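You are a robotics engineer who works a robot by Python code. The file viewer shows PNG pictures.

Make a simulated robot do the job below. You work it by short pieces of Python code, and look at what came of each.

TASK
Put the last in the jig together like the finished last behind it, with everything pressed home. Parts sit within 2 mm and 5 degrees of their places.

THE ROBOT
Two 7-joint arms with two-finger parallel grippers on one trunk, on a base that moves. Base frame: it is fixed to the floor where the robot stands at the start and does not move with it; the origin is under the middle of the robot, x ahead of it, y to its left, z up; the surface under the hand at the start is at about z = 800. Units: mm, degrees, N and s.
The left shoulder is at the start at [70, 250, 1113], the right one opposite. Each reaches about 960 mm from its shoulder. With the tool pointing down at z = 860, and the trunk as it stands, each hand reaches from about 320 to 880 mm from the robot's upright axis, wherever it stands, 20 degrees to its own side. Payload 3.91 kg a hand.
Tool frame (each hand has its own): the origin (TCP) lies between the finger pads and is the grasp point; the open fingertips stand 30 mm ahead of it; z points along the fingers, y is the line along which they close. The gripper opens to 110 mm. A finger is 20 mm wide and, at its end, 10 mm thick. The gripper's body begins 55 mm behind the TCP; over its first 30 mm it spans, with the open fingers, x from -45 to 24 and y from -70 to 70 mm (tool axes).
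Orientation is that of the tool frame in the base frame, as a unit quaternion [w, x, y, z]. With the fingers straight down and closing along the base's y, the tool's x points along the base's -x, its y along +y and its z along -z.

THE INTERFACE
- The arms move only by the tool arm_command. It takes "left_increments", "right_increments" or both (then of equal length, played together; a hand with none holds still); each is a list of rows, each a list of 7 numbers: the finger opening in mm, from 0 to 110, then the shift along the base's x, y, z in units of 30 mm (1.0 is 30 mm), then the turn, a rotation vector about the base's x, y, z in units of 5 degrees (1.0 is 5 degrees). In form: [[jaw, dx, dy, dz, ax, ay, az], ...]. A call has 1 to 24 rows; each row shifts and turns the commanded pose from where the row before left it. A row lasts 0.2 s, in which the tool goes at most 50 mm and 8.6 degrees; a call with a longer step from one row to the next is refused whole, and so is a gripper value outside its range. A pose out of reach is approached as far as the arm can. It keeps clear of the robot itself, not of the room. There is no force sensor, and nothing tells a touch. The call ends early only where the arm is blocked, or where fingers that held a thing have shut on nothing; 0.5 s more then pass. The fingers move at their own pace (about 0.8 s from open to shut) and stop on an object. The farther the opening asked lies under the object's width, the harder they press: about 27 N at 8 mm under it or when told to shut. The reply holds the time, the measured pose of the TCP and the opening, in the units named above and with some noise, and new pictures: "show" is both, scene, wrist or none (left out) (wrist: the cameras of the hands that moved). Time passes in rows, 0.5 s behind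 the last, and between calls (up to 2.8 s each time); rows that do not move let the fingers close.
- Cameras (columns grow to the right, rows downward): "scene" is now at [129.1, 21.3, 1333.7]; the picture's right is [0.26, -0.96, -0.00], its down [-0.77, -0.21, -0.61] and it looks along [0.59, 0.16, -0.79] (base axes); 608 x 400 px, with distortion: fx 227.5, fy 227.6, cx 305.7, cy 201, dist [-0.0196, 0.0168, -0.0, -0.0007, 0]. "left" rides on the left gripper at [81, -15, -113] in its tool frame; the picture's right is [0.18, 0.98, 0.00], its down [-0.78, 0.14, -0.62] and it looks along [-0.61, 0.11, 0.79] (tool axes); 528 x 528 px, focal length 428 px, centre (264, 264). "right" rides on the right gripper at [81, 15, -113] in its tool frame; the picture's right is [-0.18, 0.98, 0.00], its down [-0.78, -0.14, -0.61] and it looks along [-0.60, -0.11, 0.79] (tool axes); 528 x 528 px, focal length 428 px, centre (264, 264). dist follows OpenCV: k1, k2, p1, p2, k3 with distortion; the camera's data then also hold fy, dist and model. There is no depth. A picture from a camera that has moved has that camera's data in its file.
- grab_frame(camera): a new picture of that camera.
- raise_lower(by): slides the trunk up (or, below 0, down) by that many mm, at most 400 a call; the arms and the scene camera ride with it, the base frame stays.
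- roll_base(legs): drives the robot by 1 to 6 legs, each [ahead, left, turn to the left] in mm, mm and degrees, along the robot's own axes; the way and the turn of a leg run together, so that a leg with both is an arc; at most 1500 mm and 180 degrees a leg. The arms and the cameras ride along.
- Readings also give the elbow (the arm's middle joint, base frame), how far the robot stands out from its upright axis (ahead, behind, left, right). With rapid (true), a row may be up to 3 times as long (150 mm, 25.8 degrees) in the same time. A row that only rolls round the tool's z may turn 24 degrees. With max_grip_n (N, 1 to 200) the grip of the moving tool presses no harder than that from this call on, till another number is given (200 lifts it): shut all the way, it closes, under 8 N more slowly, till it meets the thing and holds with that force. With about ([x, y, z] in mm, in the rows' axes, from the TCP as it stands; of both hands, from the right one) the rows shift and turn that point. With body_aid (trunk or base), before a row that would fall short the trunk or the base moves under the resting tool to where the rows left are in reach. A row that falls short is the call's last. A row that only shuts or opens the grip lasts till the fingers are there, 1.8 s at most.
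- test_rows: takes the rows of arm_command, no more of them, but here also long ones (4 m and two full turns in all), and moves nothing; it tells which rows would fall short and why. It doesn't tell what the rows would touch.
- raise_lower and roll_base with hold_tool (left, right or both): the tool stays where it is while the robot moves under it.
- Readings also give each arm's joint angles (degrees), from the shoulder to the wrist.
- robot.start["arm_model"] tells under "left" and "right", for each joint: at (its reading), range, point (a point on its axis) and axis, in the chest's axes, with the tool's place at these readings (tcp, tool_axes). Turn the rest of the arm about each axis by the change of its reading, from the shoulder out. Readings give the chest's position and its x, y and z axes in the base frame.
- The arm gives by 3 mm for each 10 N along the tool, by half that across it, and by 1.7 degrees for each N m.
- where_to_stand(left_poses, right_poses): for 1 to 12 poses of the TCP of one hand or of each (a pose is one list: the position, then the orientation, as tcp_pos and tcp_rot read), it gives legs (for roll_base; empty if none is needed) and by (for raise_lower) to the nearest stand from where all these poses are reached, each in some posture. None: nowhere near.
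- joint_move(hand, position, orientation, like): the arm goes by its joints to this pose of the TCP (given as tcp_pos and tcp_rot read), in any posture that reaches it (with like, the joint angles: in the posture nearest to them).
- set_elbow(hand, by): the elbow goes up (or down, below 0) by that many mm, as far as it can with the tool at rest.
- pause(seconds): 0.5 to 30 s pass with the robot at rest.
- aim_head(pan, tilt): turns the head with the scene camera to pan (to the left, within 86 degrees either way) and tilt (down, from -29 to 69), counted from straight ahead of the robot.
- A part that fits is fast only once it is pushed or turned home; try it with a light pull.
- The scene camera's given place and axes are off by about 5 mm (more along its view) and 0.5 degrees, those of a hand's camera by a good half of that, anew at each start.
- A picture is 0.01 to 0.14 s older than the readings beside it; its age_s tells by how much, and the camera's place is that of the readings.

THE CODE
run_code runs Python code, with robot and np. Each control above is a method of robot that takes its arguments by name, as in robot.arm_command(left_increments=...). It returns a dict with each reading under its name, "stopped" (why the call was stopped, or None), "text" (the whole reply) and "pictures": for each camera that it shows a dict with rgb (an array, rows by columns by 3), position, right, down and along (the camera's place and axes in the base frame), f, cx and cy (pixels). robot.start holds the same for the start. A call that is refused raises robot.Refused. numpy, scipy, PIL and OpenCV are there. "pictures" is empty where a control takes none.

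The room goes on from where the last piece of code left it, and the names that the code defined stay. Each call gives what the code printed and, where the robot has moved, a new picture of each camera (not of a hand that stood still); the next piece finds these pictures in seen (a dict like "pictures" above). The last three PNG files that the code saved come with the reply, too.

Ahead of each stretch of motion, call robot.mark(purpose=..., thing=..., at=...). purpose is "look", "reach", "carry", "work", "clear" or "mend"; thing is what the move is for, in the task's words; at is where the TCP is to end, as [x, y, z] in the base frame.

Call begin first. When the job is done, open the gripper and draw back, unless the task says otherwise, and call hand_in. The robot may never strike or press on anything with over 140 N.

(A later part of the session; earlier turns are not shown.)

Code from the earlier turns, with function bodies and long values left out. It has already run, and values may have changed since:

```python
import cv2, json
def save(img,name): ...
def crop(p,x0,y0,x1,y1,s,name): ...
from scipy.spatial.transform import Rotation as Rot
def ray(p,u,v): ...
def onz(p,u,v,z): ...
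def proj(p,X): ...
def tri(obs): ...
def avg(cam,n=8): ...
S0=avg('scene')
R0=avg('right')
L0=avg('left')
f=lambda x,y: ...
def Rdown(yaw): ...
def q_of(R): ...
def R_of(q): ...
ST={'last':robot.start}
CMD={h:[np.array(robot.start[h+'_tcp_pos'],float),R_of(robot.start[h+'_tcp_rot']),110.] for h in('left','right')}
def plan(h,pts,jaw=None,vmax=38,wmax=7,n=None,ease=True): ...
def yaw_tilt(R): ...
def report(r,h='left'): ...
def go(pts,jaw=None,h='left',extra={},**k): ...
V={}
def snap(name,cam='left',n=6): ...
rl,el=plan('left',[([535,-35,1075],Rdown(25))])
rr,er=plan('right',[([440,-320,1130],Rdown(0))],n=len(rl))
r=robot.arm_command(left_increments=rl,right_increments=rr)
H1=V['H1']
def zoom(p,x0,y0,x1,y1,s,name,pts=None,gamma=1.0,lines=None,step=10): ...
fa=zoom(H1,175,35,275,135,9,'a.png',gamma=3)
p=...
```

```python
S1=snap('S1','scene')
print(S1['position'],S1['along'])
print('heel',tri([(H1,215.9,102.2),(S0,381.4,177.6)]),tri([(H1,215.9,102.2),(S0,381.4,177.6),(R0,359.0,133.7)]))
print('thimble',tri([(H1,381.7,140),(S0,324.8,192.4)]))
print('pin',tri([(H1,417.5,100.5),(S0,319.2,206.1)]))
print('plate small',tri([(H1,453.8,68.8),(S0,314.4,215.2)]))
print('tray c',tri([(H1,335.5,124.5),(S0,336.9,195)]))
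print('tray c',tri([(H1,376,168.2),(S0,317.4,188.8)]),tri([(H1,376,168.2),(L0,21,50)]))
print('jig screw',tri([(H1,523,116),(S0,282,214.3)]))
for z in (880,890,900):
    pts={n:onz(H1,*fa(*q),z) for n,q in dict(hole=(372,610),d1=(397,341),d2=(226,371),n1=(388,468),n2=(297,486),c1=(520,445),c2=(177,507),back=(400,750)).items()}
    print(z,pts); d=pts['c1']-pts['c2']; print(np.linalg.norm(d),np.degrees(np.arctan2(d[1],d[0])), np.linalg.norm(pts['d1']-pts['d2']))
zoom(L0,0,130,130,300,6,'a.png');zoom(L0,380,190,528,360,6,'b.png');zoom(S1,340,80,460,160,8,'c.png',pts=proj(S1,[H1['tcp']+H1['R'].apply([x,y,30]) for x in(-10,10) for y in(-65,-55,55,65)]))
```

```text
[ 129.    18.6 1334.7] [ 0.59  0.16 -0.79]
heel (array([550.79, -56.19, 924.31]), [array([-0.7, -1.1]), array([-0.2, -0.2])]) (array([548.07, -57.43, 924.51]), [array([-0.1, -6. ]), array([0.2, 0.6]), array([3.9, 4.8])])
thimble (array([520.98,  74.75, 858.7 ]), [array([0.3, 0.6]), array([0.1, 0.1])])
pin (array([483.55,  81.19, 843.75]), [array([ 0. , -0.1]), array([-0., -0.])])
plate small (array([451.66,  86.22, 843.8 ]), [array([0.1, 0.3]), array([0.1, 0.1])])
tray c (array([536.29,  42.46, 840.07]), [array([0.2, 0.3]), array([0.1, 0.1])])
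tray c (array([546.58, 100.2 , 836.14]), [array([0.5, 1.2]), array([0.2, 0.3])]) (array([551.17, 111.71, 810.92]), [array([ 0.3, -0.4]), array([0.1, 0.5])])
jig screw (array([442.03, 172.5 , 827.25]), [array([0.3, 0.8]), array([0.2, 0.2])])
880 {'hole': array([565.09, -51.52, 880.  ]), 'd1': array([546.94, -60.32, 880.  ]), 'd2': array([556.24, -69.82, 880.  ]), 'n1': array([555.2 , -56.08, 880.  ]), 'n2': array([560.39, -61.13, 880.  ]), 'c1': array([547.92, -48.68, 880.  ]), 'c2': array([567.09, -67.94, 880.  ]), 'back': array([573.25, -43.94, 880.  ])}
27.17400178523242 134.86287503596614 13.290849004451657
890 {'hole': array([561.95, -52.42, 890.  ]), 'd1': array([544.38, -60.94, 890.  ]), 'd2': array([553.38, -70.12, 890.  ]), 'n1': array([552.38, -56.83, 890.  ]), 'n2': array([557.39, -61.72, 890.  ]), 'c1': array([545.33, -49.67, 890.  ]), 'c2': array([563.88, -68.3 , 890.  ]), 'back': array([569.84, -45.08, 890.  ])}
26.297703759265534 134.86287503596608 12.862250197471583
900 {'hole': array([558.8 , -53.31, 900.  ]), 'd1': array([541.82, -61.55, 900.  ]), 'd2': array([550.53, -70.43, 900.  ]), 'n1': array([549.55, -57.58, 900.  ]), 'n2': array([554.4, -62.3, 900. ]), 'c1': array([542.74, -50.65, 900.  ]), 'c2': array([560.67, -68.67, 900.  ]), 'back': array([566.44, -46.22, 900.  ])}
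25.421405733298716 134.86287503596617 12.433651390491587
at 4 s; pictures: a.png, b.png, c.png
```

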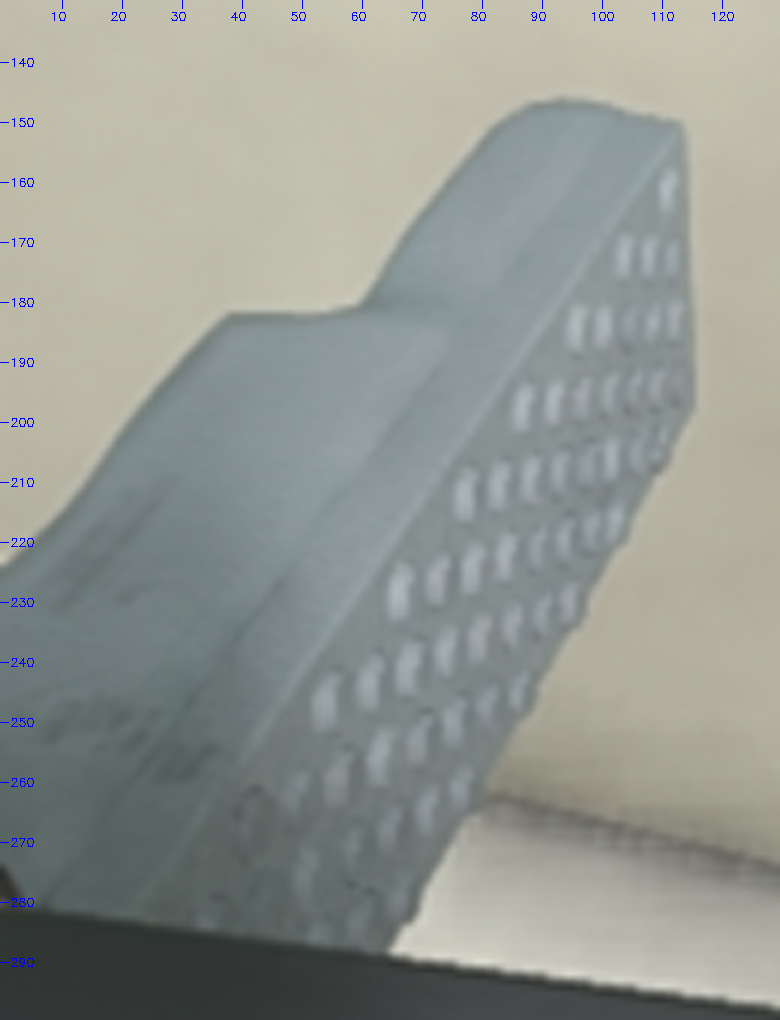

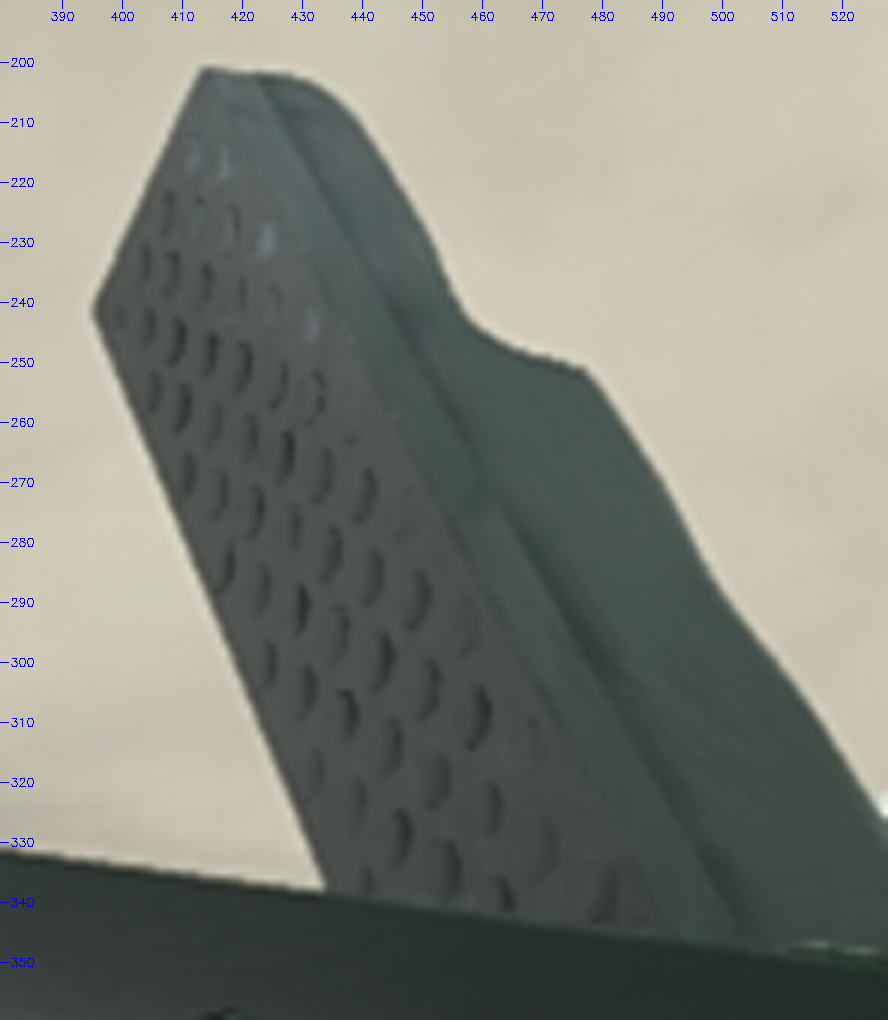

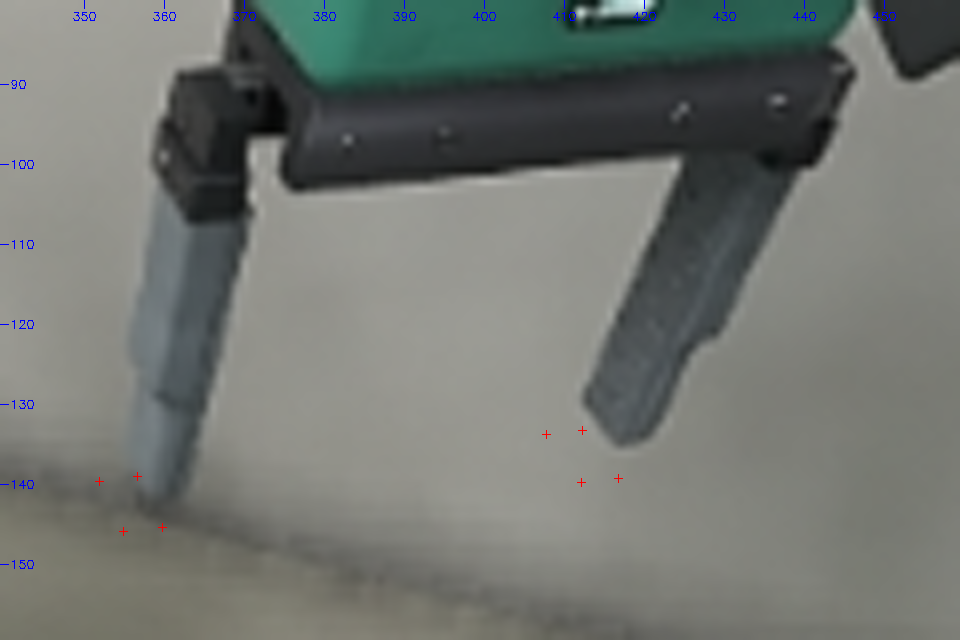

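```python
FT=np.array([[10,-54.85,30],[-10,-54.85,30],[10,54.85,30],[-10,54.85,30]]);FU=np.array([[113.9,150.1],[115.6,197.6],[413.3,200.6],[394.8,241.7]])
print(proj(H1,H1['tcp']+H1['R'].apply(FT))-FU)
print(proj(V['L0'],V['L0']['tcp']+V['L0']['R'].apply(FT))-FU)
Rc0=Rot.from_matrix(np.array([[0.1792,0.9838,-0.0005],[-0.7758,0.141,-0.615],[-0.605,0.1107,0.7885]]).T)
def toolcam(t,Rc,f=428.3):
    M=Rc.as_matrix(); return dict(position=np.array(t,float),right=M[:,0],down=M[:,1],along=M[:,2],f=f,cx=264.,cy=264.)
print(proj(toolcam([81,-15,-113],Rc0),FT)-FU)
from scipy.optimize import least_squares
s=least_squares(lambda x:(proj(toolcam(x,Rc0),FT)-FU).ravel(),[81,-15,-113]);print(s.x,s.fun)
s=least_squares(lambda x:np.r_[(proj(toolcam(x[:3],Rot.from_rotvec(np.radians(x[3:]))*Rc0),FT)-FU).ravel(),x[3:]],[81,-15,-113,0,0,0]);print(s.x,s.fun)
zoom(R0,40,180,150,300,8,'a.png');zoom(R0,400,125,510,245,8,'b.png');zoom(S0,130,10,250,100,8,'c.png',pts=proj(S0,[V['L0']['tcp']+V['L0']['R'].apply([x,y,30]) for x in(-10,10) for y in(-65,-55,55,65)]))
```

```text
[[-4.25 -1.58]
 [-3.94  0.61]
 [-6.64 -2.2 ]
 [-6.9  -0.53]]
[[-4.12 -2.49]
 [-3.74 -0.54]
 [-8.18 -3.95]
 [-8.2  -2.44]]
[[ 2.88  4.96]
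 [ 2.69  6.19]
 [-2.77  3.08]
 [-3.12  4.  ]]
[  78.17  -14.58 -111.34] [ 0.11 -0.87  0.15  1.74  0.29 -1.37 -0.61  0.6 ]
[  80.04  -13.84 -110.41    0.28   -0.75   -0.  ] [ 0.05 -1.02  0.28  1.2   0.35 -0.83 -0.74  0.8   0.28 -0.75 -0.  ]
at 4 s; pictures: a.png, b.png, c.png
```

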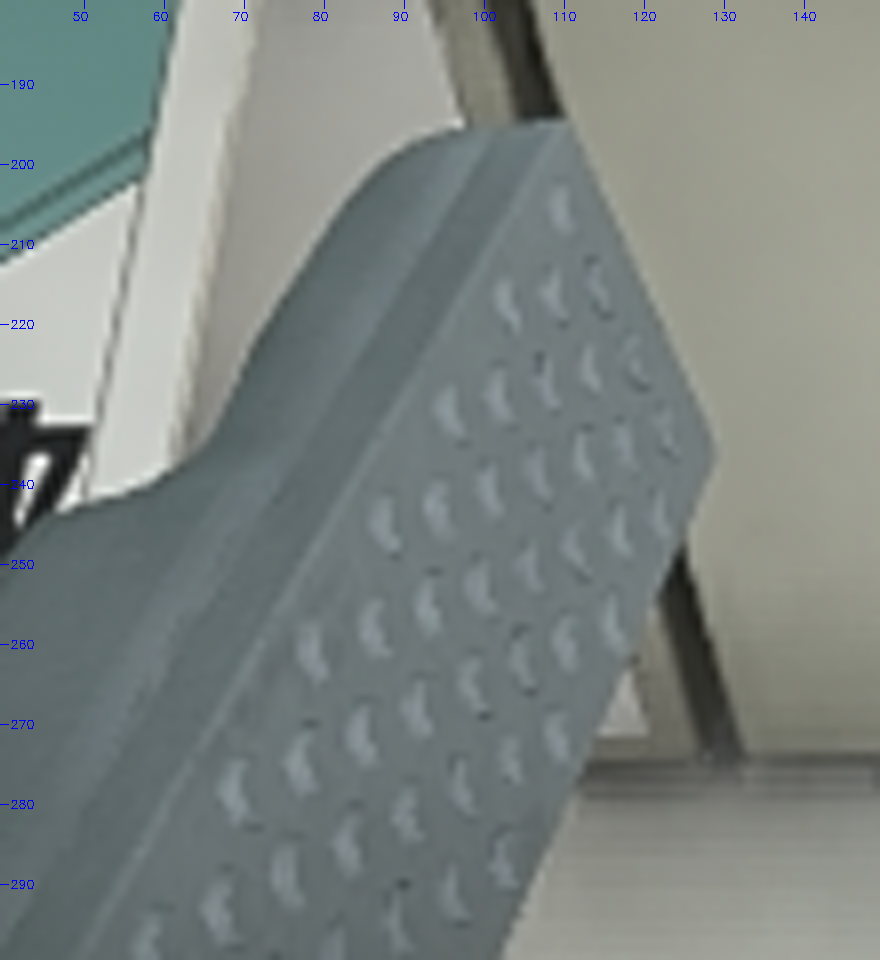

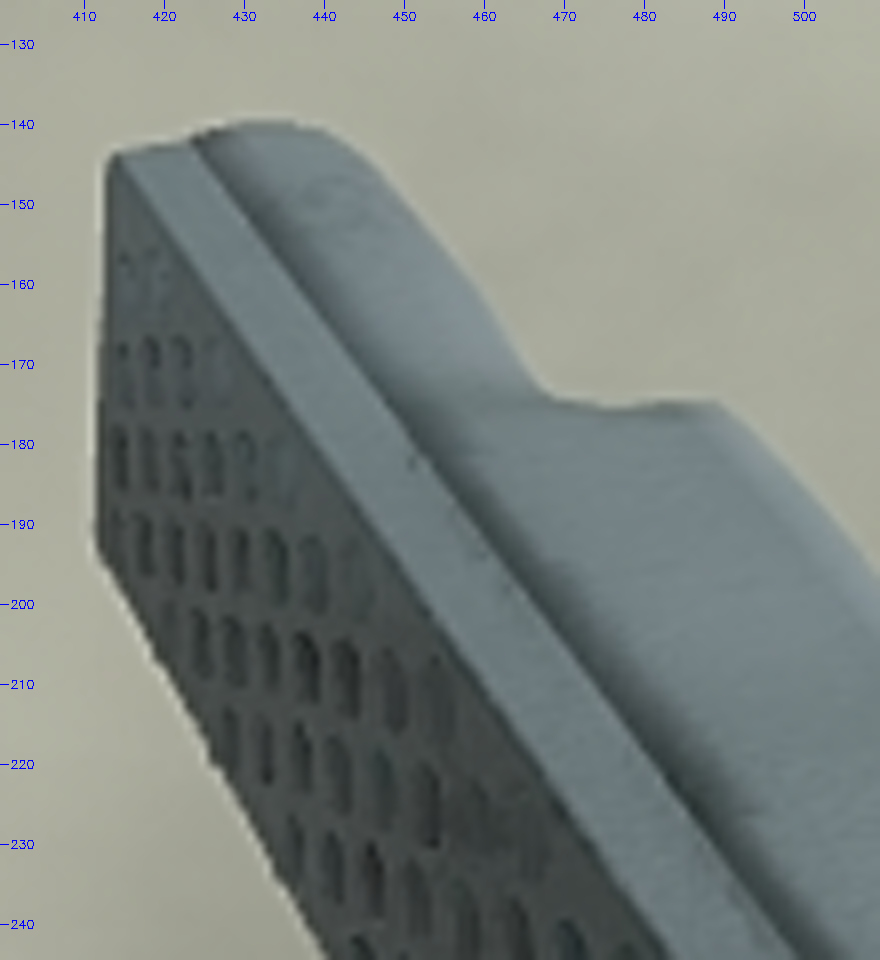

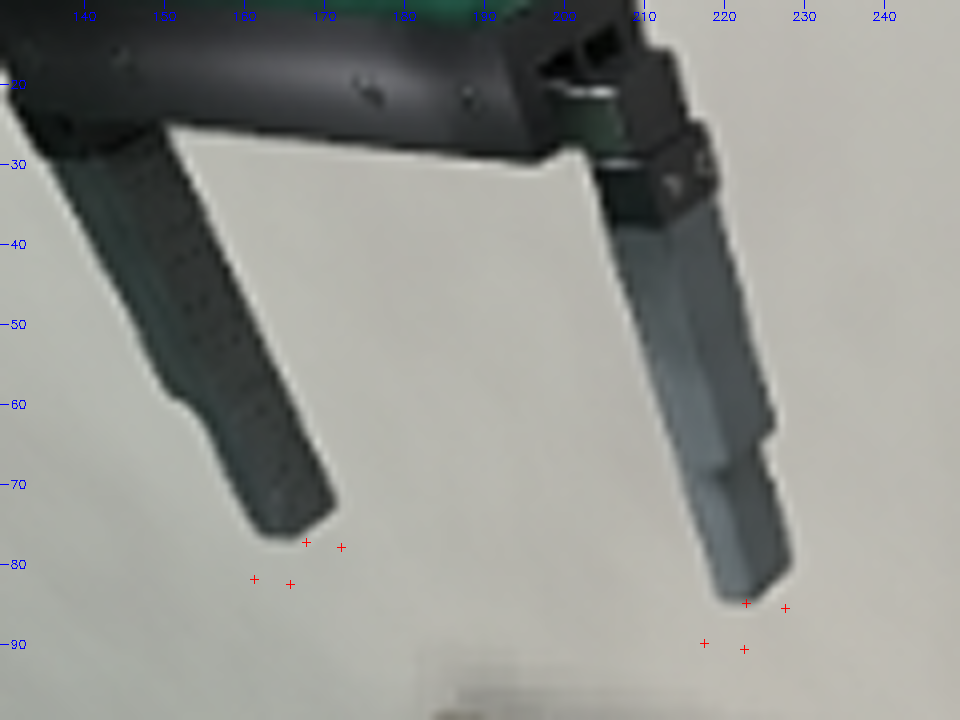

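```python
robot.mark(purpose='reach',thing='heel of the last',at=[558,-54,915])
go([([557,-54,975],Rdown(45))],jaw=60)
H2=snap('H2')
Rm=H2['R'].as_matrix(); print(Rm.T@(H2['position']-H2['tcp']))
fa=zoom(H2,215,45,365,195,6,'a.png',gamma=3)
```

```text
left t 5.0 stopped None pos [555.8 -54.5 976.6] ypr [45.18 -0.34  0.23] gap 60.2 | cmd [557. -54. 975.] meas-cmd [-1.2 -0.5  1.6] rot err [ 0.41 -0.08  0.18]
[  78.78  -14.37 -111.93]
at 5 s; pictures: scene, left, a.png
```

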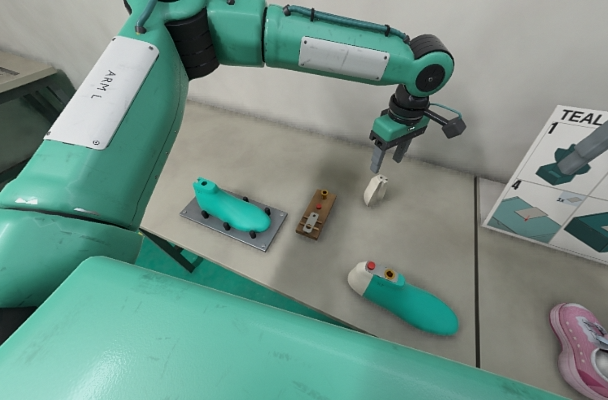

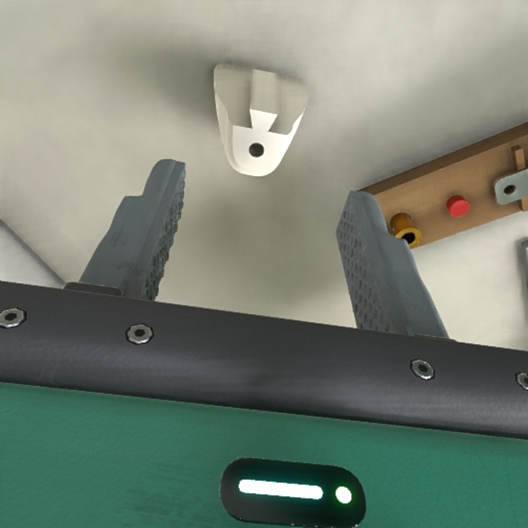

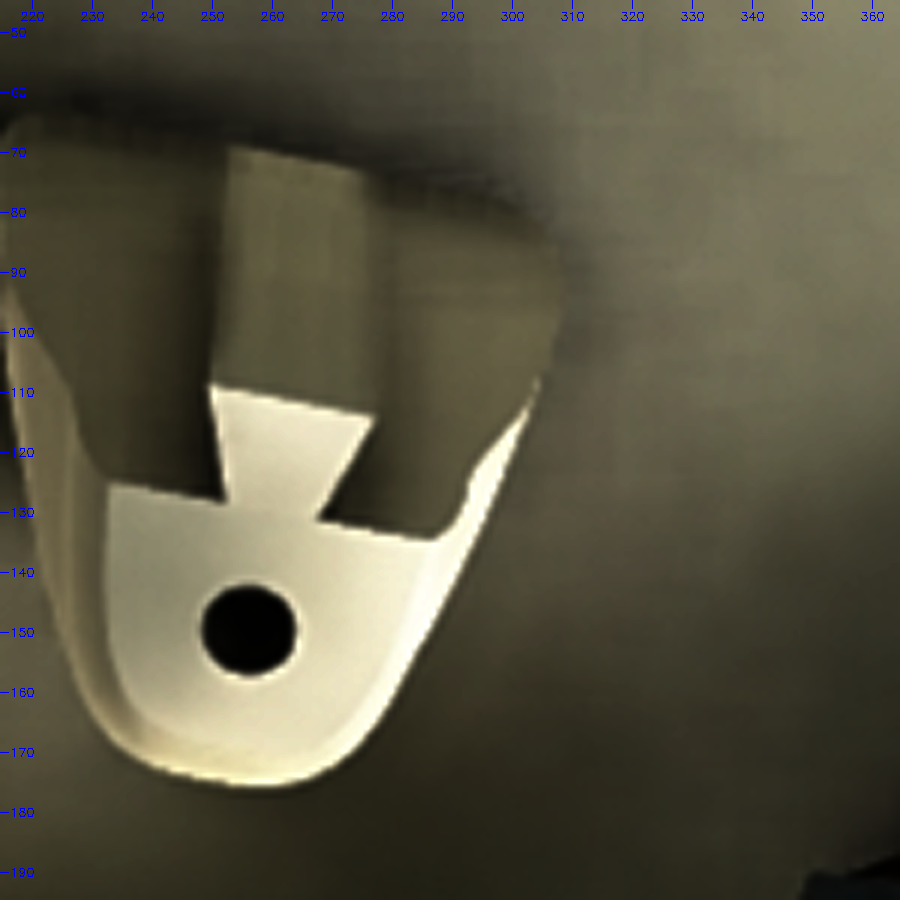

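```python
from scipy import ndimage as ndi
def samp(im,P,order=1):
    P=np.asarray(P); 
    if im.ndim==3: return np.stack([ndi.map_coordinates(im[...,c].astype(float),[P[...,1],P[...,0]],order=order,mode='nearest') for c in range(3)],-1)
    return ndi.map_coordinates(im.astype(float),[P[...,1],P[...,0]],order=order,mode='nearest')
def edges(im,P,N,w=2.5):
    """for points P with normals N: subpixel strongest edge offset and strength"""
    t=np.arange(-w,w+.01,.25); Q=P[:,None,:]+t[None,:,None]*N[:,None,:]
    S=samp(im,Q,3); G=ndi.gaussian_filter1d(S,2,axis=1,order=1,mode='nearest')*4
    G=np.linalg.norm(G,axis=2) if G.ndim==3 else abs(G)
    k=G.argmax(1); kk=np.clip(k,1,len(t)-2); i=np.arange(len(P))
    a,b,c=G[i,kk-1],G[i,kk],G[i,kk+1]; d=np.clip(.5*(a-c)/(a-2*b+c-1e-9),-1,1)
    return t[kk]+d*.25,b*(k==kk)
def ell(p,u,v,r,w=None,r2=None):
    th=np.linspace(0,2*np.pi,60,endpoint=False); N=np.c_[np.cos(th),np.sin(th)]; P=np.array([u,v])+N*[r,r2 or r]
    for ww in (w or max(2,r*.3),1.5,1.25):
        o,s=edges(p['rgb'],P,N,ww); E=(P+o[:,None]*N)[s>3]
        (cx,cy),(a,b),an=cv2.fitEllipse(E.astype(np.float32)); an=np.radians(an); M=np.array([[np.cos(an),-np.sin(an)],[np.sin(an),np.cos(an)]])
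        P=np.c_[a/2*np.cos(th),b/2*np.sin(th)]@M.T+[cx,cy]; N=np.c_[b*np.cos(th),a*np.sin(th)]@M.T; N/=np.linalg.norm(N,axis=1)[:,None]
    return np.array([cx,cy]),(a,b),E
def line(p,a,b,w=2,m=2):
    a=np.array(a,float);b=np.array(b,float);L=np.linalg.norm(b-a);d=(b-a)/L;n=np.array([-d[1],d[0]])
    P=a+np.arange(m,L-m,.5)[:,None]*d; o,s=edges(p['rgb'],P,np.tile(n,(len(P),1)),w); E=(P+o[:,None]*n)[s>2]
    vx,vy,x,y=cv2.fitLine(E.astype(np.float32),cv2.DIST_L1,0,.001,.001).ravel(); return np.array([x,y],float),np.array([vx,vy],float)
def isect(l1,l2):
    t=np.linalg.solve(np.c_[l1[1],-l2[1]],l2[0]-l1[0]); return l1[0]+t[0]*l1[1]
def chain(p,pts,**k):
    L=[line(p,pts[i],pts[i+1],**k) for i in range(len(pts)-1)]
    return [isect(L[i],L[i+1]) for i in range(len(L)-1)]
OB={}
def ob(n,v,uv): OB.setdefault(n,{})[v]=np.array(uv,float)
for v,pts in dict(H1=[(194.2,90.9),(207.5,88.5),(199.6,75.8),(218.7,72.4),(217.7,86.5),(230,84.3)],H2=[(233,125),(252.5,128.5),(249.3,108.5),(277.5,114),(267,131),(285,134.4)]).items():
    for n,c in zip(['hn2','hd2','hd1','hn1'],chain(V[v],pts)): ob(n,v,c)
ob('hhole','H1',ell(H1,215.9,102.2,5.6)[0]);ob('hhole','H2',ell(H2,256,149.5,8)[0])
ob('psmall','H1',ell(H1,453.8,68.8,5)[0]);ob('psmall','H2',ell(H2,509.5,189.5,5.5)[0])
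ob('hb2','H1',(209.8,52.5));ob('hb2','H2',(252.6,68.7));ob('hb1','H1',(226.5,49.5));ob('hb1','H2',(275.5,73.2))
for n,o in OB.items(): print(n,o,tri([(V[v],*uv) for v,uv in o.items()]))
zoom(H2,380,110,528,260,6,'a.png');zoom(H2,200,50,320,190,7,'b.png',gamma=2);zoom(H2,150,145,380,260,5,'c.png')
```

```text
hn2 {'H1': array([206.78,  88.23]), 'H2': array([251.92, 128.01])} (array([557.77, -62.21, 888.96]), [array([ 0.1, -0.1]), array([-0.1,  0. ])])
hd2 {'H1': array([199.48,  75.6 ]), 'H2': array([249.02, 108.52])} (array([553.72, -70.26, 888.39]), [array([ 0.1, -0.2]), array([-0.2,  0.1])])
hd1 {'H1': array([218.75,  71.98]), 'H2': array([277.44, 114.05])} (array([544.11, -61.05, 889.55]), [array([ 0.1, -0.2]), array([-0.2,  0.1])])
hn1 {'H1': array([218.38,  86.35]), 'H2': array([267.66, 131.06])} (array([552.69, -56.32, 887.5 ]), [array([ 0., -0.]), array([-0. , -0.1])])
hhole {'H1': array([215.81, 102.35]), 'H2': array([255.98, 149.59])} (array([562.29, -52.37, 889.06]), [array([ 0., -0.]), array([-0. , -0.1])])
psmall {'H1': array([453.84,  68.94]), 'H2': array([509.3 , 189.15])} (array([450.08,  98.96, 816.51]), [array([ 0.2, -0.4]), array([-0.3,  0.3])])
hb2 {'H1': array([209.8,  52.5]), 'H2': array([252.6,  68.7])} (array([553.57, -70.22, 819.41]), [array([ 0.1, -0.4]), array([-0.3,  0.3])])
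hb1 {'H1': array([226.5,  49.5]), 'H2': array([275.5,  73.2])} (array([543.83, -60.66, 820.28]), [array([ 0.1, -0.5]), array([-0.4,  0.5])])
at 5 s; pictures: a.png, b.png, c.png
```

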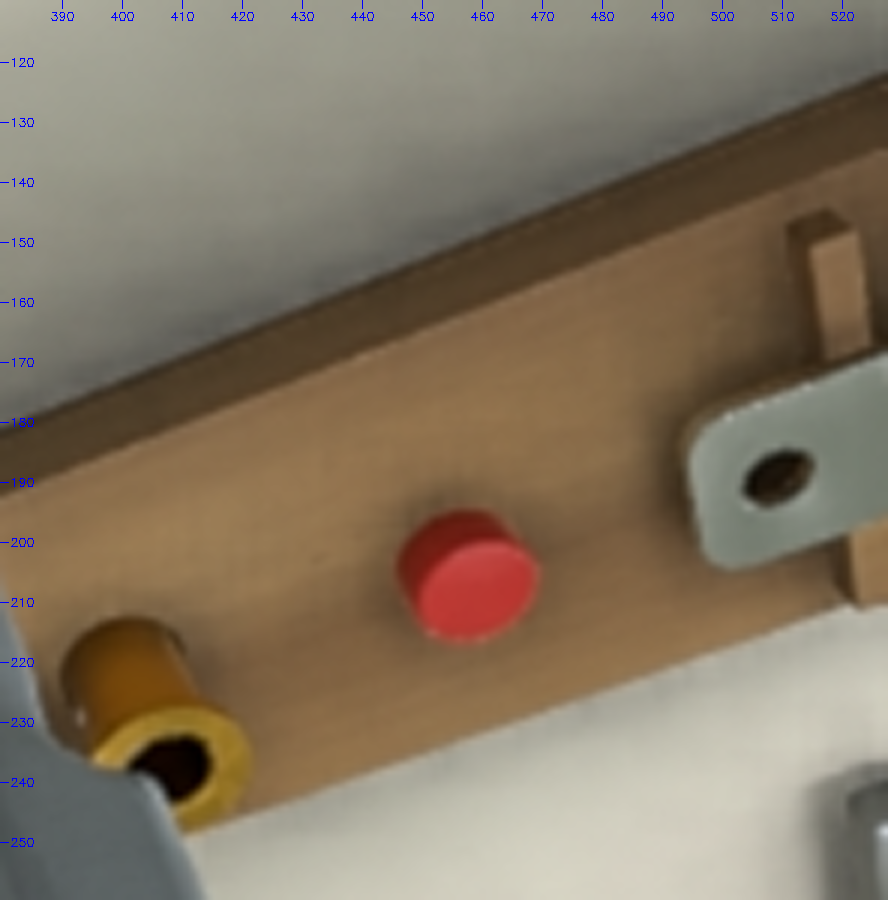

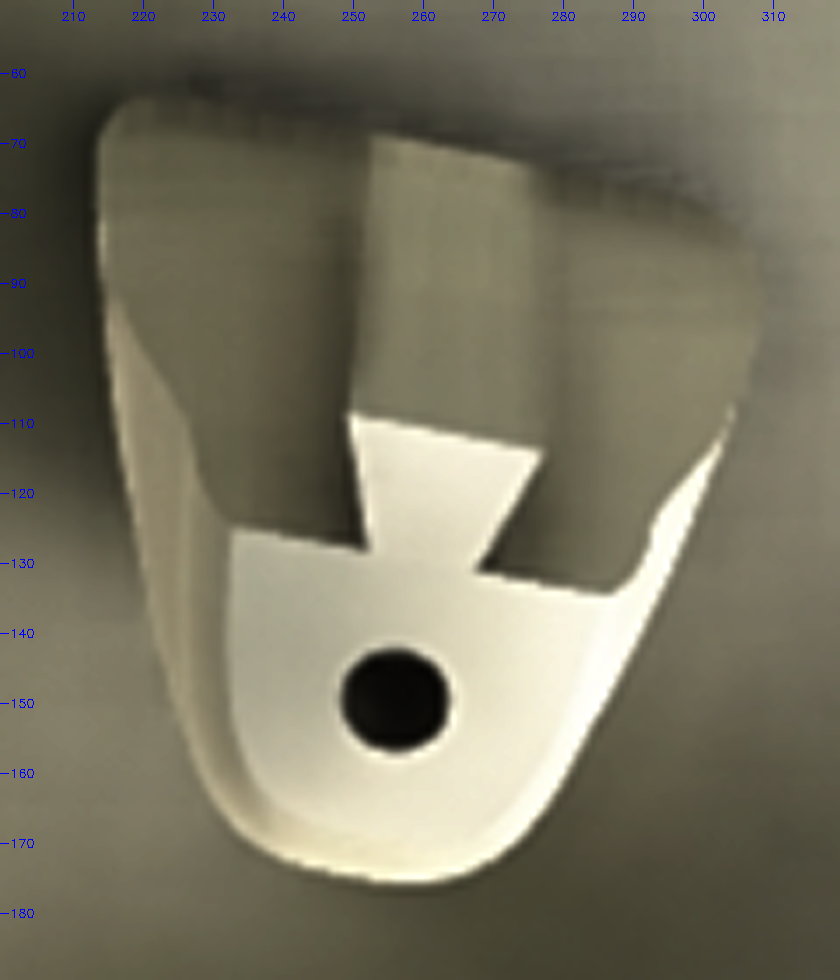

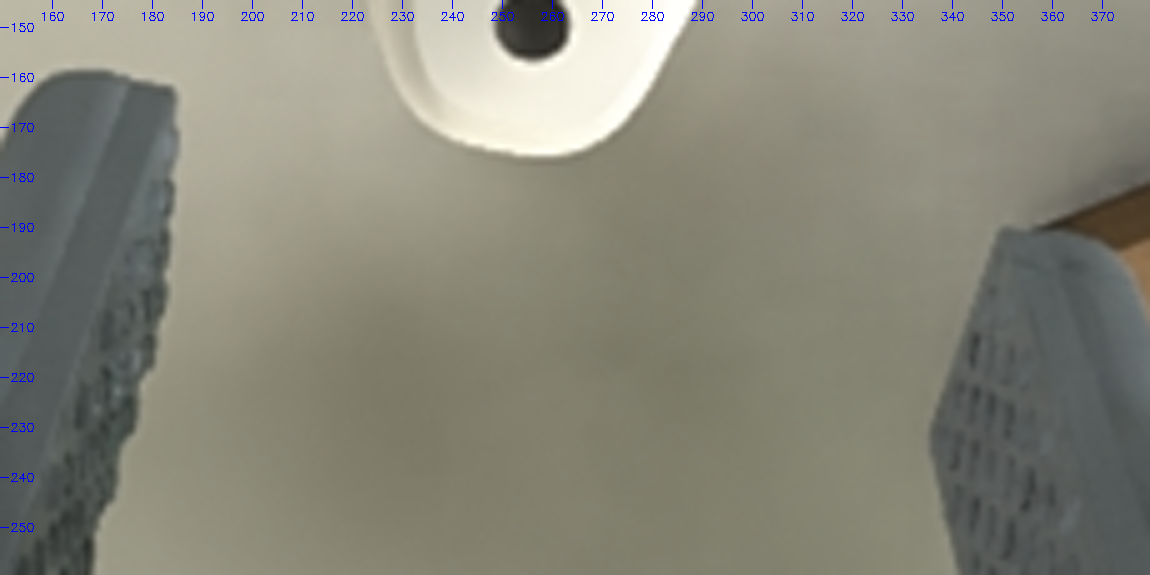

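```python
def onplane(p,u,v,X0,n):
    o,d=ray(p,u,v); return o+d*((np.array(X0)-o)@n)/(d@n)
Z=889
A={n:onz(H2,*OB[n]['H2'],Z) for n in['hn1','hn2','hd1','hd2','hhole']}
lf=line(H2,(234,125),(251,128));lf2=line(H2,(269,131.3),(285,134.4))
a_,b_=onz(H2,*lf[0],Z),onz(H2,*lf2[0],Z);ey=(b_-a_)/np.linalg.norm(b_-a_); ex=np.array([-ey[1],ey[0],0]);print('yaw',np.degrees(np.arctan2(ey[1],ey[0]))-90)
C=(A['hn1']+A['hn2'])/2;print(C)
loc=lambda X:np.array([(X-C)@ex,(X-C)@ey,X[2]-Z])
for n in A: print(n,loc(A[n]))
f=lambda x,y:(200+(x+.5)/7-.5,50+(y+.5)/7-.5)
for q in [(230,525),(212,503),(200,470),(190,425),(150,360),(115,295),(100,230),(98,150),(130,100),(200,100),(612,593),(635,570),(646,535),(660,500),(700,455),(737,400),(760,300),(745,245)]:
    print(q,loc(onplane(H2,*f(*q),C,ex)))
print('top outline')
for q in [(228,580),(226,650),(232,730),(255,790),(320,835),(420,850),(500,820),(550,740),(585,660)]:
    print(q,loc(onz(H2,*f(*q),Z)))
e=ell(H2,256,149.5,8)[2]; E=np.array([onz(H2,*q,Z) for q in e]); print('hole r',np.linalg.norm(E-E.mean(0),axis=1).mean())
FT2=np.r_[FT,[[10,-30.1,30],[10,30.1,30],[-10,30.1,30]]];FU2=np.r_[FU,[[184.7,162.1],[349.6,189.9],[335.2,232]]]
for p in (V['L0'],H1,H2):
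    Rm=p['R'].as_matrix(); Rc=Rot.from_matrix(Rm.T@np.c_[p['right'],p['down'],p['along']]); print(np.degrees((Rc*Rc0.inv()).as_rotvec()))
    Rm=p['cmd'][1].as_matrix(); Rc=Rot.from_matrix(Rm.T@np.c_[p['right'],p['down'],p['along']]); print('  cmd',np.degrees((Rc*Rc0.inv()).as_rotvec()),Rm.T@(p['position']-p['cmd'][0]))
s=least_squares(lambda x:(proj(toolcam(x,Rc0),FT2)-FU2).ravel(),[81,-15,-113]);print(s.x,s.fun)
```

```text
yaw 44.65439040069279
[555.04 -59.52 889.  ]
hn1 [-0.02  3.8   0.  ]
hn2 [ 0.02 -3.8   0.  ]
hd1 [8.77 6.69 0.  ]
hd2 [ 8.78 -6.69  0.  ]
hhole [-10.21  -0.     0.  ]
(230, 525) [ -0.   -13.11   0.24]
(212, 503) [ -0.   -14.54  -3.12]
(200, 470) [ -0.   -15.74  -8.87]
(190, 425) [  0.   -17.03 -17.35]
(150, 360) [ -0.   -20.87 -29.49]
(115, 295) [  0.   -24.68 -42.93]
(100, 230) [  0.   -27.31 -58.7 ]
(98, 150) [ -0.   -29.59 -81.5 ]
(130, 100) [ -0.   -28.3  -99.79]
(200, 100) [  -0.    -22.08 -104.75]
(612, 593) [-0.   13.25 -0.48]
(635, 570) [ 0.   15.12 -5.56]
(646, 535) [ -0.    16.29 -12.79]
(660, 500) [  0.    17.75 -20.55]
(700, 455) [  0.    21.58 -32.19]
(737, 400) [ -0.    25.68 -47.27]
(760, 300) [  0.    30.04 -76.49]
(745, 245) [  0.    29.99 -93.17]
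top outline
(228, 580) [ -3.88 -12.69   0.  ]
(226, 650) [ -8.83 -12.12   0.  ]
(232, 730) [-14.55 -10.86   0.  ]
(255, 790) [-18.74  -8.59   0.  ]
(320, 835) [-21.29  -3.48   0.  ]
(420, 850) [-21.09   3.81   0.  ]
(500, 820) [-17.7    9.02   0.  ]
(550, 740) [-11.05  11.27   0.  ]
(585, 660) [-4.83 12.41  0.  ]
hole r 3.6630767002786198
[-0.08 -0.05  0.03]
  cmd [-0.08 -0.05  0.03] [  79.23  -12.53 -114.02]
[ 0.07  0.05 -0.03]
  cmd [-0.06  0.13  0.15] [  79.81  -11.66 -115.1 ]
[ 0.17 -0.1  -0.07]
  cmd [-0.06 -0.44 -0.24] [  80.61  -14.57 -113.  ]
[  78.23  -14.52 -111.3 ] [-0.08 -0.69 -0.03  1.91  0.11 -1.21 -0.78  0.76  0.92 -0.71  0.24 -1.11
 -0.52  1.3 ]
at 5 s; pictures: none, as the robot has not moved
```

```python
TE=np.array([78.23,-14.52,-111.3])
def eff(p):
    R=Rot.from_matrix(np.c_[p['right'],p['down'],p['along']])*Rc0.inv(); return p['position']-R.apply(TE),R
e,R=eff(H2);print(e,yaw_tilt(R))
HC,Hex,Hey=C.copy(),ex.copy(),ey.copy()
tgt=C-11*ex+[0,0,13.5]; print(tgt)
cm=CMD['left'][0]+tgt-e
robot.mark(purpose='reach',thing='heel of the last',at=cm.tolist())
go([(cm,Rdown(44.8))],jaw=48,vmax=30)
H3=snap('H3');e,R=eff(H3);print(e,yaw_tilt(R),loc(e))
Rm=H3['R'].as_matrix(); print(Rm.T@(H3['position']-H3['tcp']))
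X={n:tri([(V[v],*uv) for v,uv in o.items()])[0] for n,o in OB.items()}
zoom(H3,190,90,350,290,5,'a.png',gamma=2,pts=proj(H3,list(X.values())))
```

```text
[555.59 -54.84 977.32] [45.24 -0.44  0.06]
[562.86 -51.79 902.5 ]
left t 6.2 stopped None pos [563.7 -51.2 900.8] ypr [44.67 -0.28  0.38] gap 48.0 | cmd [564.27 -50.95 900.18] meas-cmd [-0.57 -0.25  0.62] rot err [ 0.47  0.07 -0.13]
[561.63 -52.46 903.22] [44.64 -0.26  0.28] [-9.65  0.39 14.22]
[  80.54  -13.72 -113.79]
at 6 s; pictures: scene, left, a.png
```

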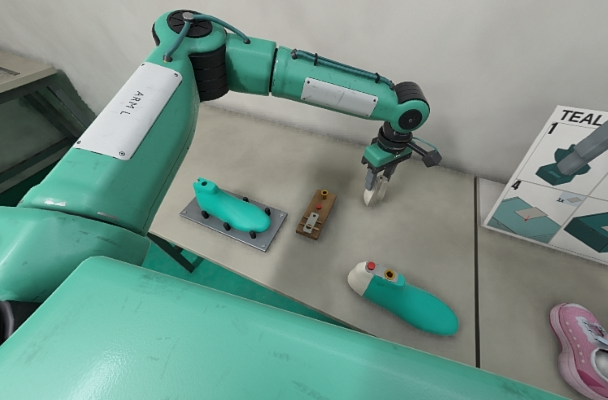

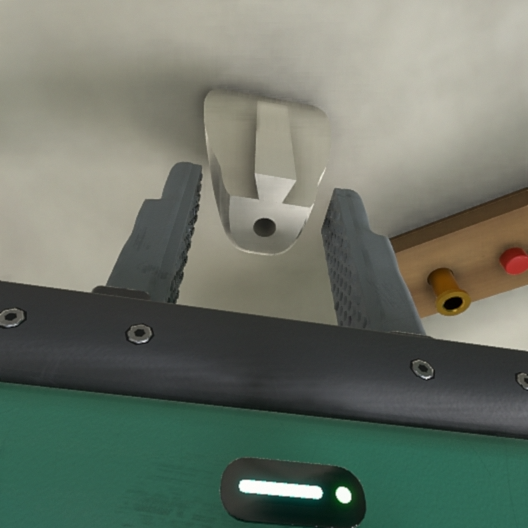

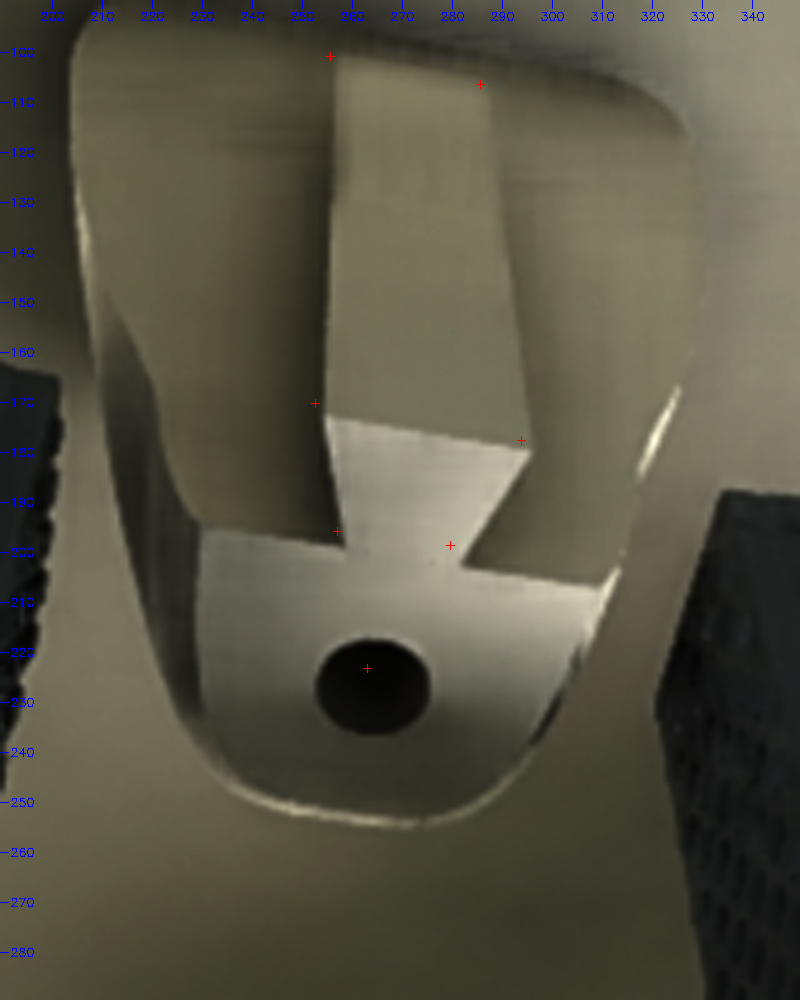

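```python
for n,c in zip(['hn2','hd2','hd1','hn1'],chain(H3,[(231,195),(259,199),(254.4,172.2),(296,179.7),(281.5,202.8),(307,207)])): ob(n,'H3',c)
ob('hhole','H3',ell(H3,264,226.8,11.5,r2=9.7)[0])
c=chain(H3,[(255,150),(256.6,100.5),(287.2,106),(292,150)]);print(c);ob('hb2','H3',c[0]);ob('hb1','H3',c[1])
print(chain(H2,[(250,100),(252.6,68.7),(275.5,73.2),(277,105)]))
ob('trayFL','H1',chain(H1,[(340,130),(376,168.2),(420,132)])[0]); 
H3b=snap('H3b');print(H3b['position']-H3['position'],ell(H3b,264,226.8,11.5,r2=9.7)[0],OB['hhole']['H3'])
zoom(H3,410,230,528,330,8,'a.png');zoom(L0,0,0,70,70,10,'b.png');zoom(H1,355,80,440,180,9,'c.png')
```

```text
[array([256.94, 100.07]), array([286.6 , 105.37])]
[array([252.88,  68.4 ]), array([275.06,  72.86])]
[0. 0. 0.] [264.14 227.04] [264.15 227.04]
at 6 s; pictures: a.png, b.png, c.png
```

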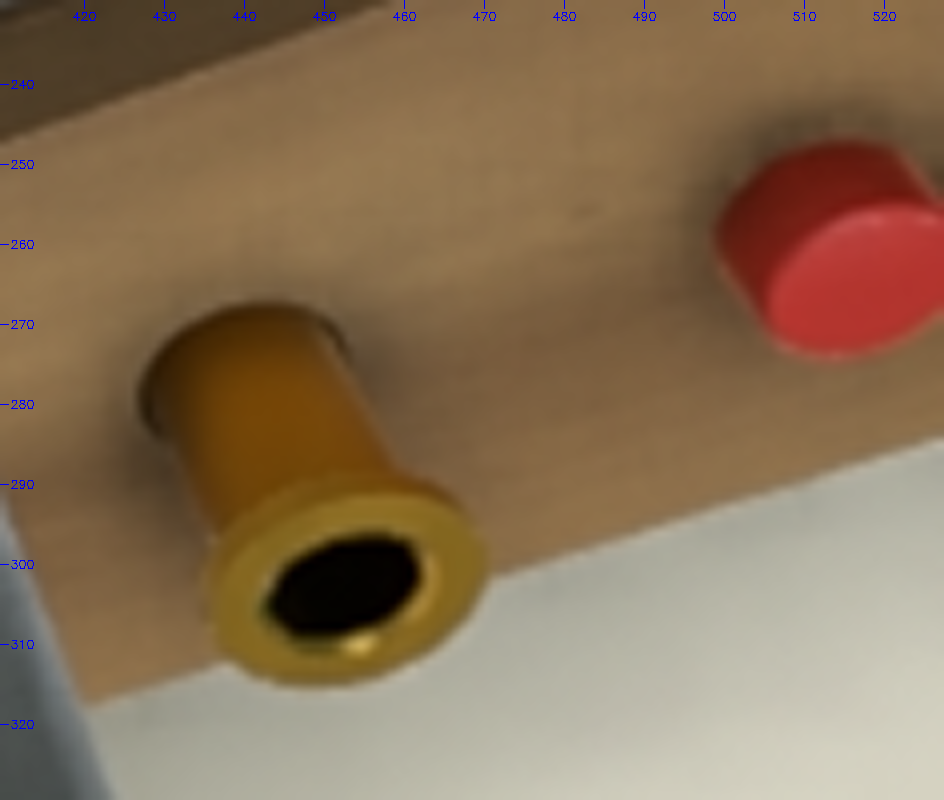

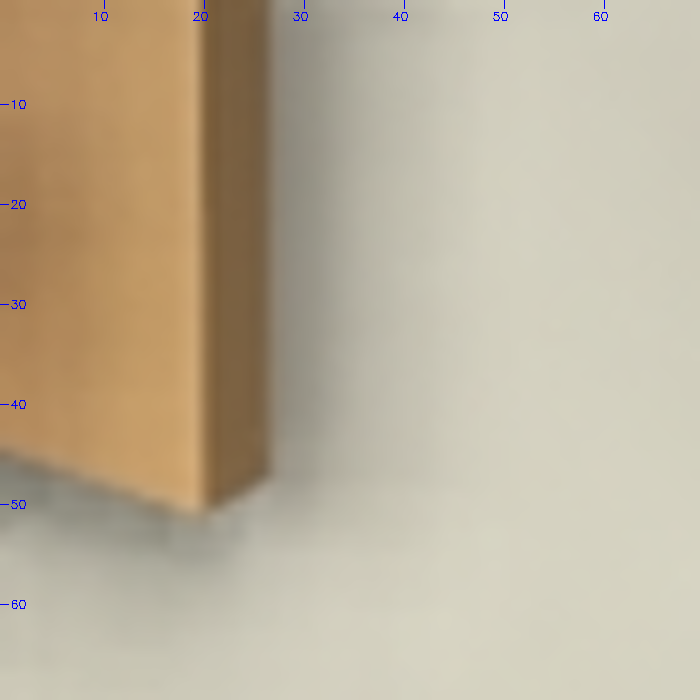

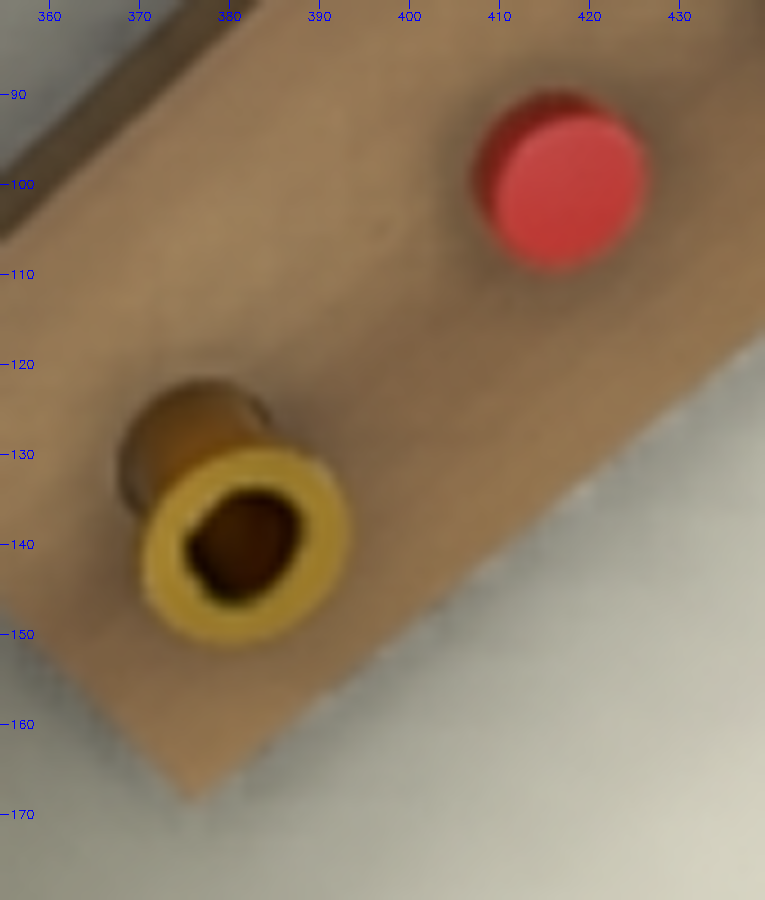

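```python
ob('hb2','H2',(252.88,68.4));ob('hb1','H2',(275.06,72.86))
ob('trayFL','L0',(20.0,51.4))
ob('thim','H1',(381.7,140.1));ob('thim','H3',(453.2,303.0));ob('thim','H2',(408.0,237.8))
ob('pin','H1',(417.9,100.9));ob('pin','H2',(459.2,208.1))
TG=np.array([79.4,-13.3,-113.2])  # given mount (mean)
def camfix(p,x,dv=None):
    Rc=Rot.from_matrix(np.c_[p['right'],p['down'],p['along']]); Rt=Rc*Rc0.inv()
    pos=p['position']+Rt.apply(x[:3]); Rn=Rt*Rot.from_rotvec(np.radians(x[3:6]))*Rc0
    if dv is not None: pos=pos+dv[:3]; Rn=Rot.from_rotvec(np.radians(dv[3:]))*Rn
    M=Rn.as_matrix(); q=dict(p); q.update(position=pos,right=M[:,0],down=M[:,1],along=M[:,2],cx=263.5,cy=263.5,f=428.3+x[6]); return q
SAMEZ=[['hhole','hn1','hn2','hd1','hd2'],['hb1','hb2']]; SAMEXY=[('hd1','hb1'),('hd2','hb2')]
def BA(sp=0.3,sr=0.05,verbose=True):
    names=[n for n in OB if len(OB[n])>=2]; views=sorted({v for n in names for v in OB[n]})
    X0=np.array([tri([(V[v],*uv) for v,uv in OB[n].items()])[0] for n in names])
    def unpack(x): return x[:7],x[7:7+6*len(views)].reshape(-1,6),dict(zip(names,x[7+6*len(views):].reshape(-1,3)))
    def res(x,ret=False):
        h,dv,Xs=unpack(x); cams={v:camfix(V[v],h,dv[i]) for i,v in enumerate(views)}
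        r=[];rep={}
        for v in views:
            ns=[n for n in names if v in OB[n]]; d=proj(cams[v],[Xs[n] for n in ns])-np.array([OB[n][v] for n in ns]); r.append(d.ravel()/0.3); rep[v]=dict(zip(ns,d))
        if ret: return cams,rep
        r+=[h[:3]/2.0,h[3:6]/0.35,h[6:]/1.5,(dv[:,:3]/sp).ravel(),(dv[:,3:]/sr).ravel()]
        for g in SAMEZ:
            g=[n for n in g if n in Xs]
            if len(g)>1: z=np.array([Xs[n][2] for n in g]); r.append((z-z.mean())/0.15)
        for a,b in SAMEXY: r.append((Xs[a]-Xs[b])[:2]/0.4)
        return np.concatenate(r)
    s=least_squares(res,np.r_[np.zeros(7+6*len(views)),X0.ravel()],loss='soft_l1',f_scale=2)
    h,dv,Xs=unpack(s.x); cams,rep=res(s.x,True)
    if verbose:
        sd=np.sqrt(np.diag(np.linalg.inv(s.jac.T@s.jac)))
        print('cost',round(s.cost,1),'handeye',h,'sd',sd[:7])
        for i,v in enumerate(views): print(v,dv[i],'rms',round(np.sqrt(np.mean(np.square(list(rep[v].values())))),2),{n:d for n,d in rep[v].items() if abs(d).max()>.7})
        for n in names: print(n,Xs[n],end='; ')
        print()
    return h,cams,Xs
BA(.05,.01);HE,CAM,X=BA(.4,.1)
print('mount',TG+HE[:3])
tc=toolcam(TG+HE[:3],Rot.from_rotvec(np.radians(HE[3:6]))*Rc0,428.3+HE[6]);tc['cx']=tc['cy']=263.5
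print(proj(tc,FT2)-FU2)
```

```text
cost 14.3 handeye [-7.39 -0.8  -0.17  0.1   0.43 -0.1  -0.59] sd [1.14 0.82 2.   0.08 0.14 0.08 1.5 ]
H1 [ 0.   -0.01 -0.   -0.    0.    0.  ] rms 0.19 {}
H2 [-0.03  0.01  0.01  0.    0.    0.  ] rms 0.17 {}
H3 [ 0.03 -0.   -0.   -0.   -0.   -0.  ] rms 0.11 {}
L0 [ 0.  0.  0. -0. -0.  0.] rms 0.01 {}
hn2 [560.18 -61.22 898.14]; hd2 [556.18 -69.12 898.11]; hd1 [547.19 -60.03 898.14]; hn1 [555.14 -56.   898.08]; hhole [564.59 -51.78 898.12]; psmall [454.89  98.02 820.88]; hb2 [555.91 -69.03 829.63]; hb1 [546.85 -59.94 829.6 ]; trayFL [555.52 111.37 814.83]; thim [528.68  85.6  835.82]; pin [488.9   93.21 821.06]; 
cost 7.7 handeye [-2.1  -0.16 -0.01  0.35  0.1  -0.02 -0.36] sd [1.87 1.66 2.   0.18 0.22 0.2  1.48]
H1 [ 0.06 -0.2  -0.07 -0.07  0.04 -0.02] rms 0.17 {}
H2 [-0.33  0.    0.29  0.03  0.03  0.01] rms 0.1 {}
H3 [ 0.24  0.19 -0.22  0.01 -0.04  0.  ] rms 0.09 {}
L0 [ 0.02  0.    0.   -0.   -0.01  0.  ] rms 0.01 {}
hn2 [557.34 -63.95 897.55]; hd2 [553.32 -71.89 897.51]; hd1 [544.28 -62.77 897.54]; hn1 [552.28 -58.71 897.49]; hhole [561.79 -54.46 897.54]; psmall [452.74  94.32 821.85]; hb2 [553.33 -71.95 829.81]; hb1 [544.28 -62.87 829.78]; trayFL [553.46 108.68 813.84]; thim [526.29  82.7  835.75]; pin [486.59  89.51 822.22]; 
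mount [  77.3   -13.46 -113.21]
[[ 0.5  -5.41]
 [ 0.43 -2.85]
 [-1.34 -5.04]
 [-2.07 -3.  ]
 [ 0.81 -5.26]
 [-0.96 -5.17]
 [-1.6  -2.69]]
at 6 s; pictures: none, as the robot has not moved
```

```python
for i in range(4):
    r=robot.pause(seconds=0.5);ST['last']=r;p=snap('t',n=2)
    print(r['t'],p['tcp'],yaw_tilt(p['R']),p['position'],yaw_tilt(eff(p)[1]),ell(p,264,226.8,11.5,r2=9.7)[0],r['chest position'])
```

```text
6.7 [563.7 -51.2 901.2] [44.67 -0.39  0.34] [ 516.2 -118.4 1014.5] [44.66 -0.28  0.24] [264.1  226.12] [3.7, -1.1, 1113.1]
7.2 [563.8 -51.1 901.3] [44.67 -0.39  0.34] [ 516.2 -118.4 1014.6] [44.67 -0.28  0.24] [264.17 225.78] [3.7, -1.0, 1113.1]
7.7 [563.8 -51.1 901.3] [44.67 -0.39  0.34] [ 516.2 -118.4 1014.6] [44.67 -0.28  0.24] [264.19 225.78] [3.7, -1.0, 1113.1]
8.2 [563.8 -51.2 901.3] [44.67 -0.39  0.34] [ 516.2 -118.4 1014.6] [44.67 -0.28  0.24] [264.13 225.9 ] [3.7, -1.0, 1113.1]
at 8 s; pictures: scene
```

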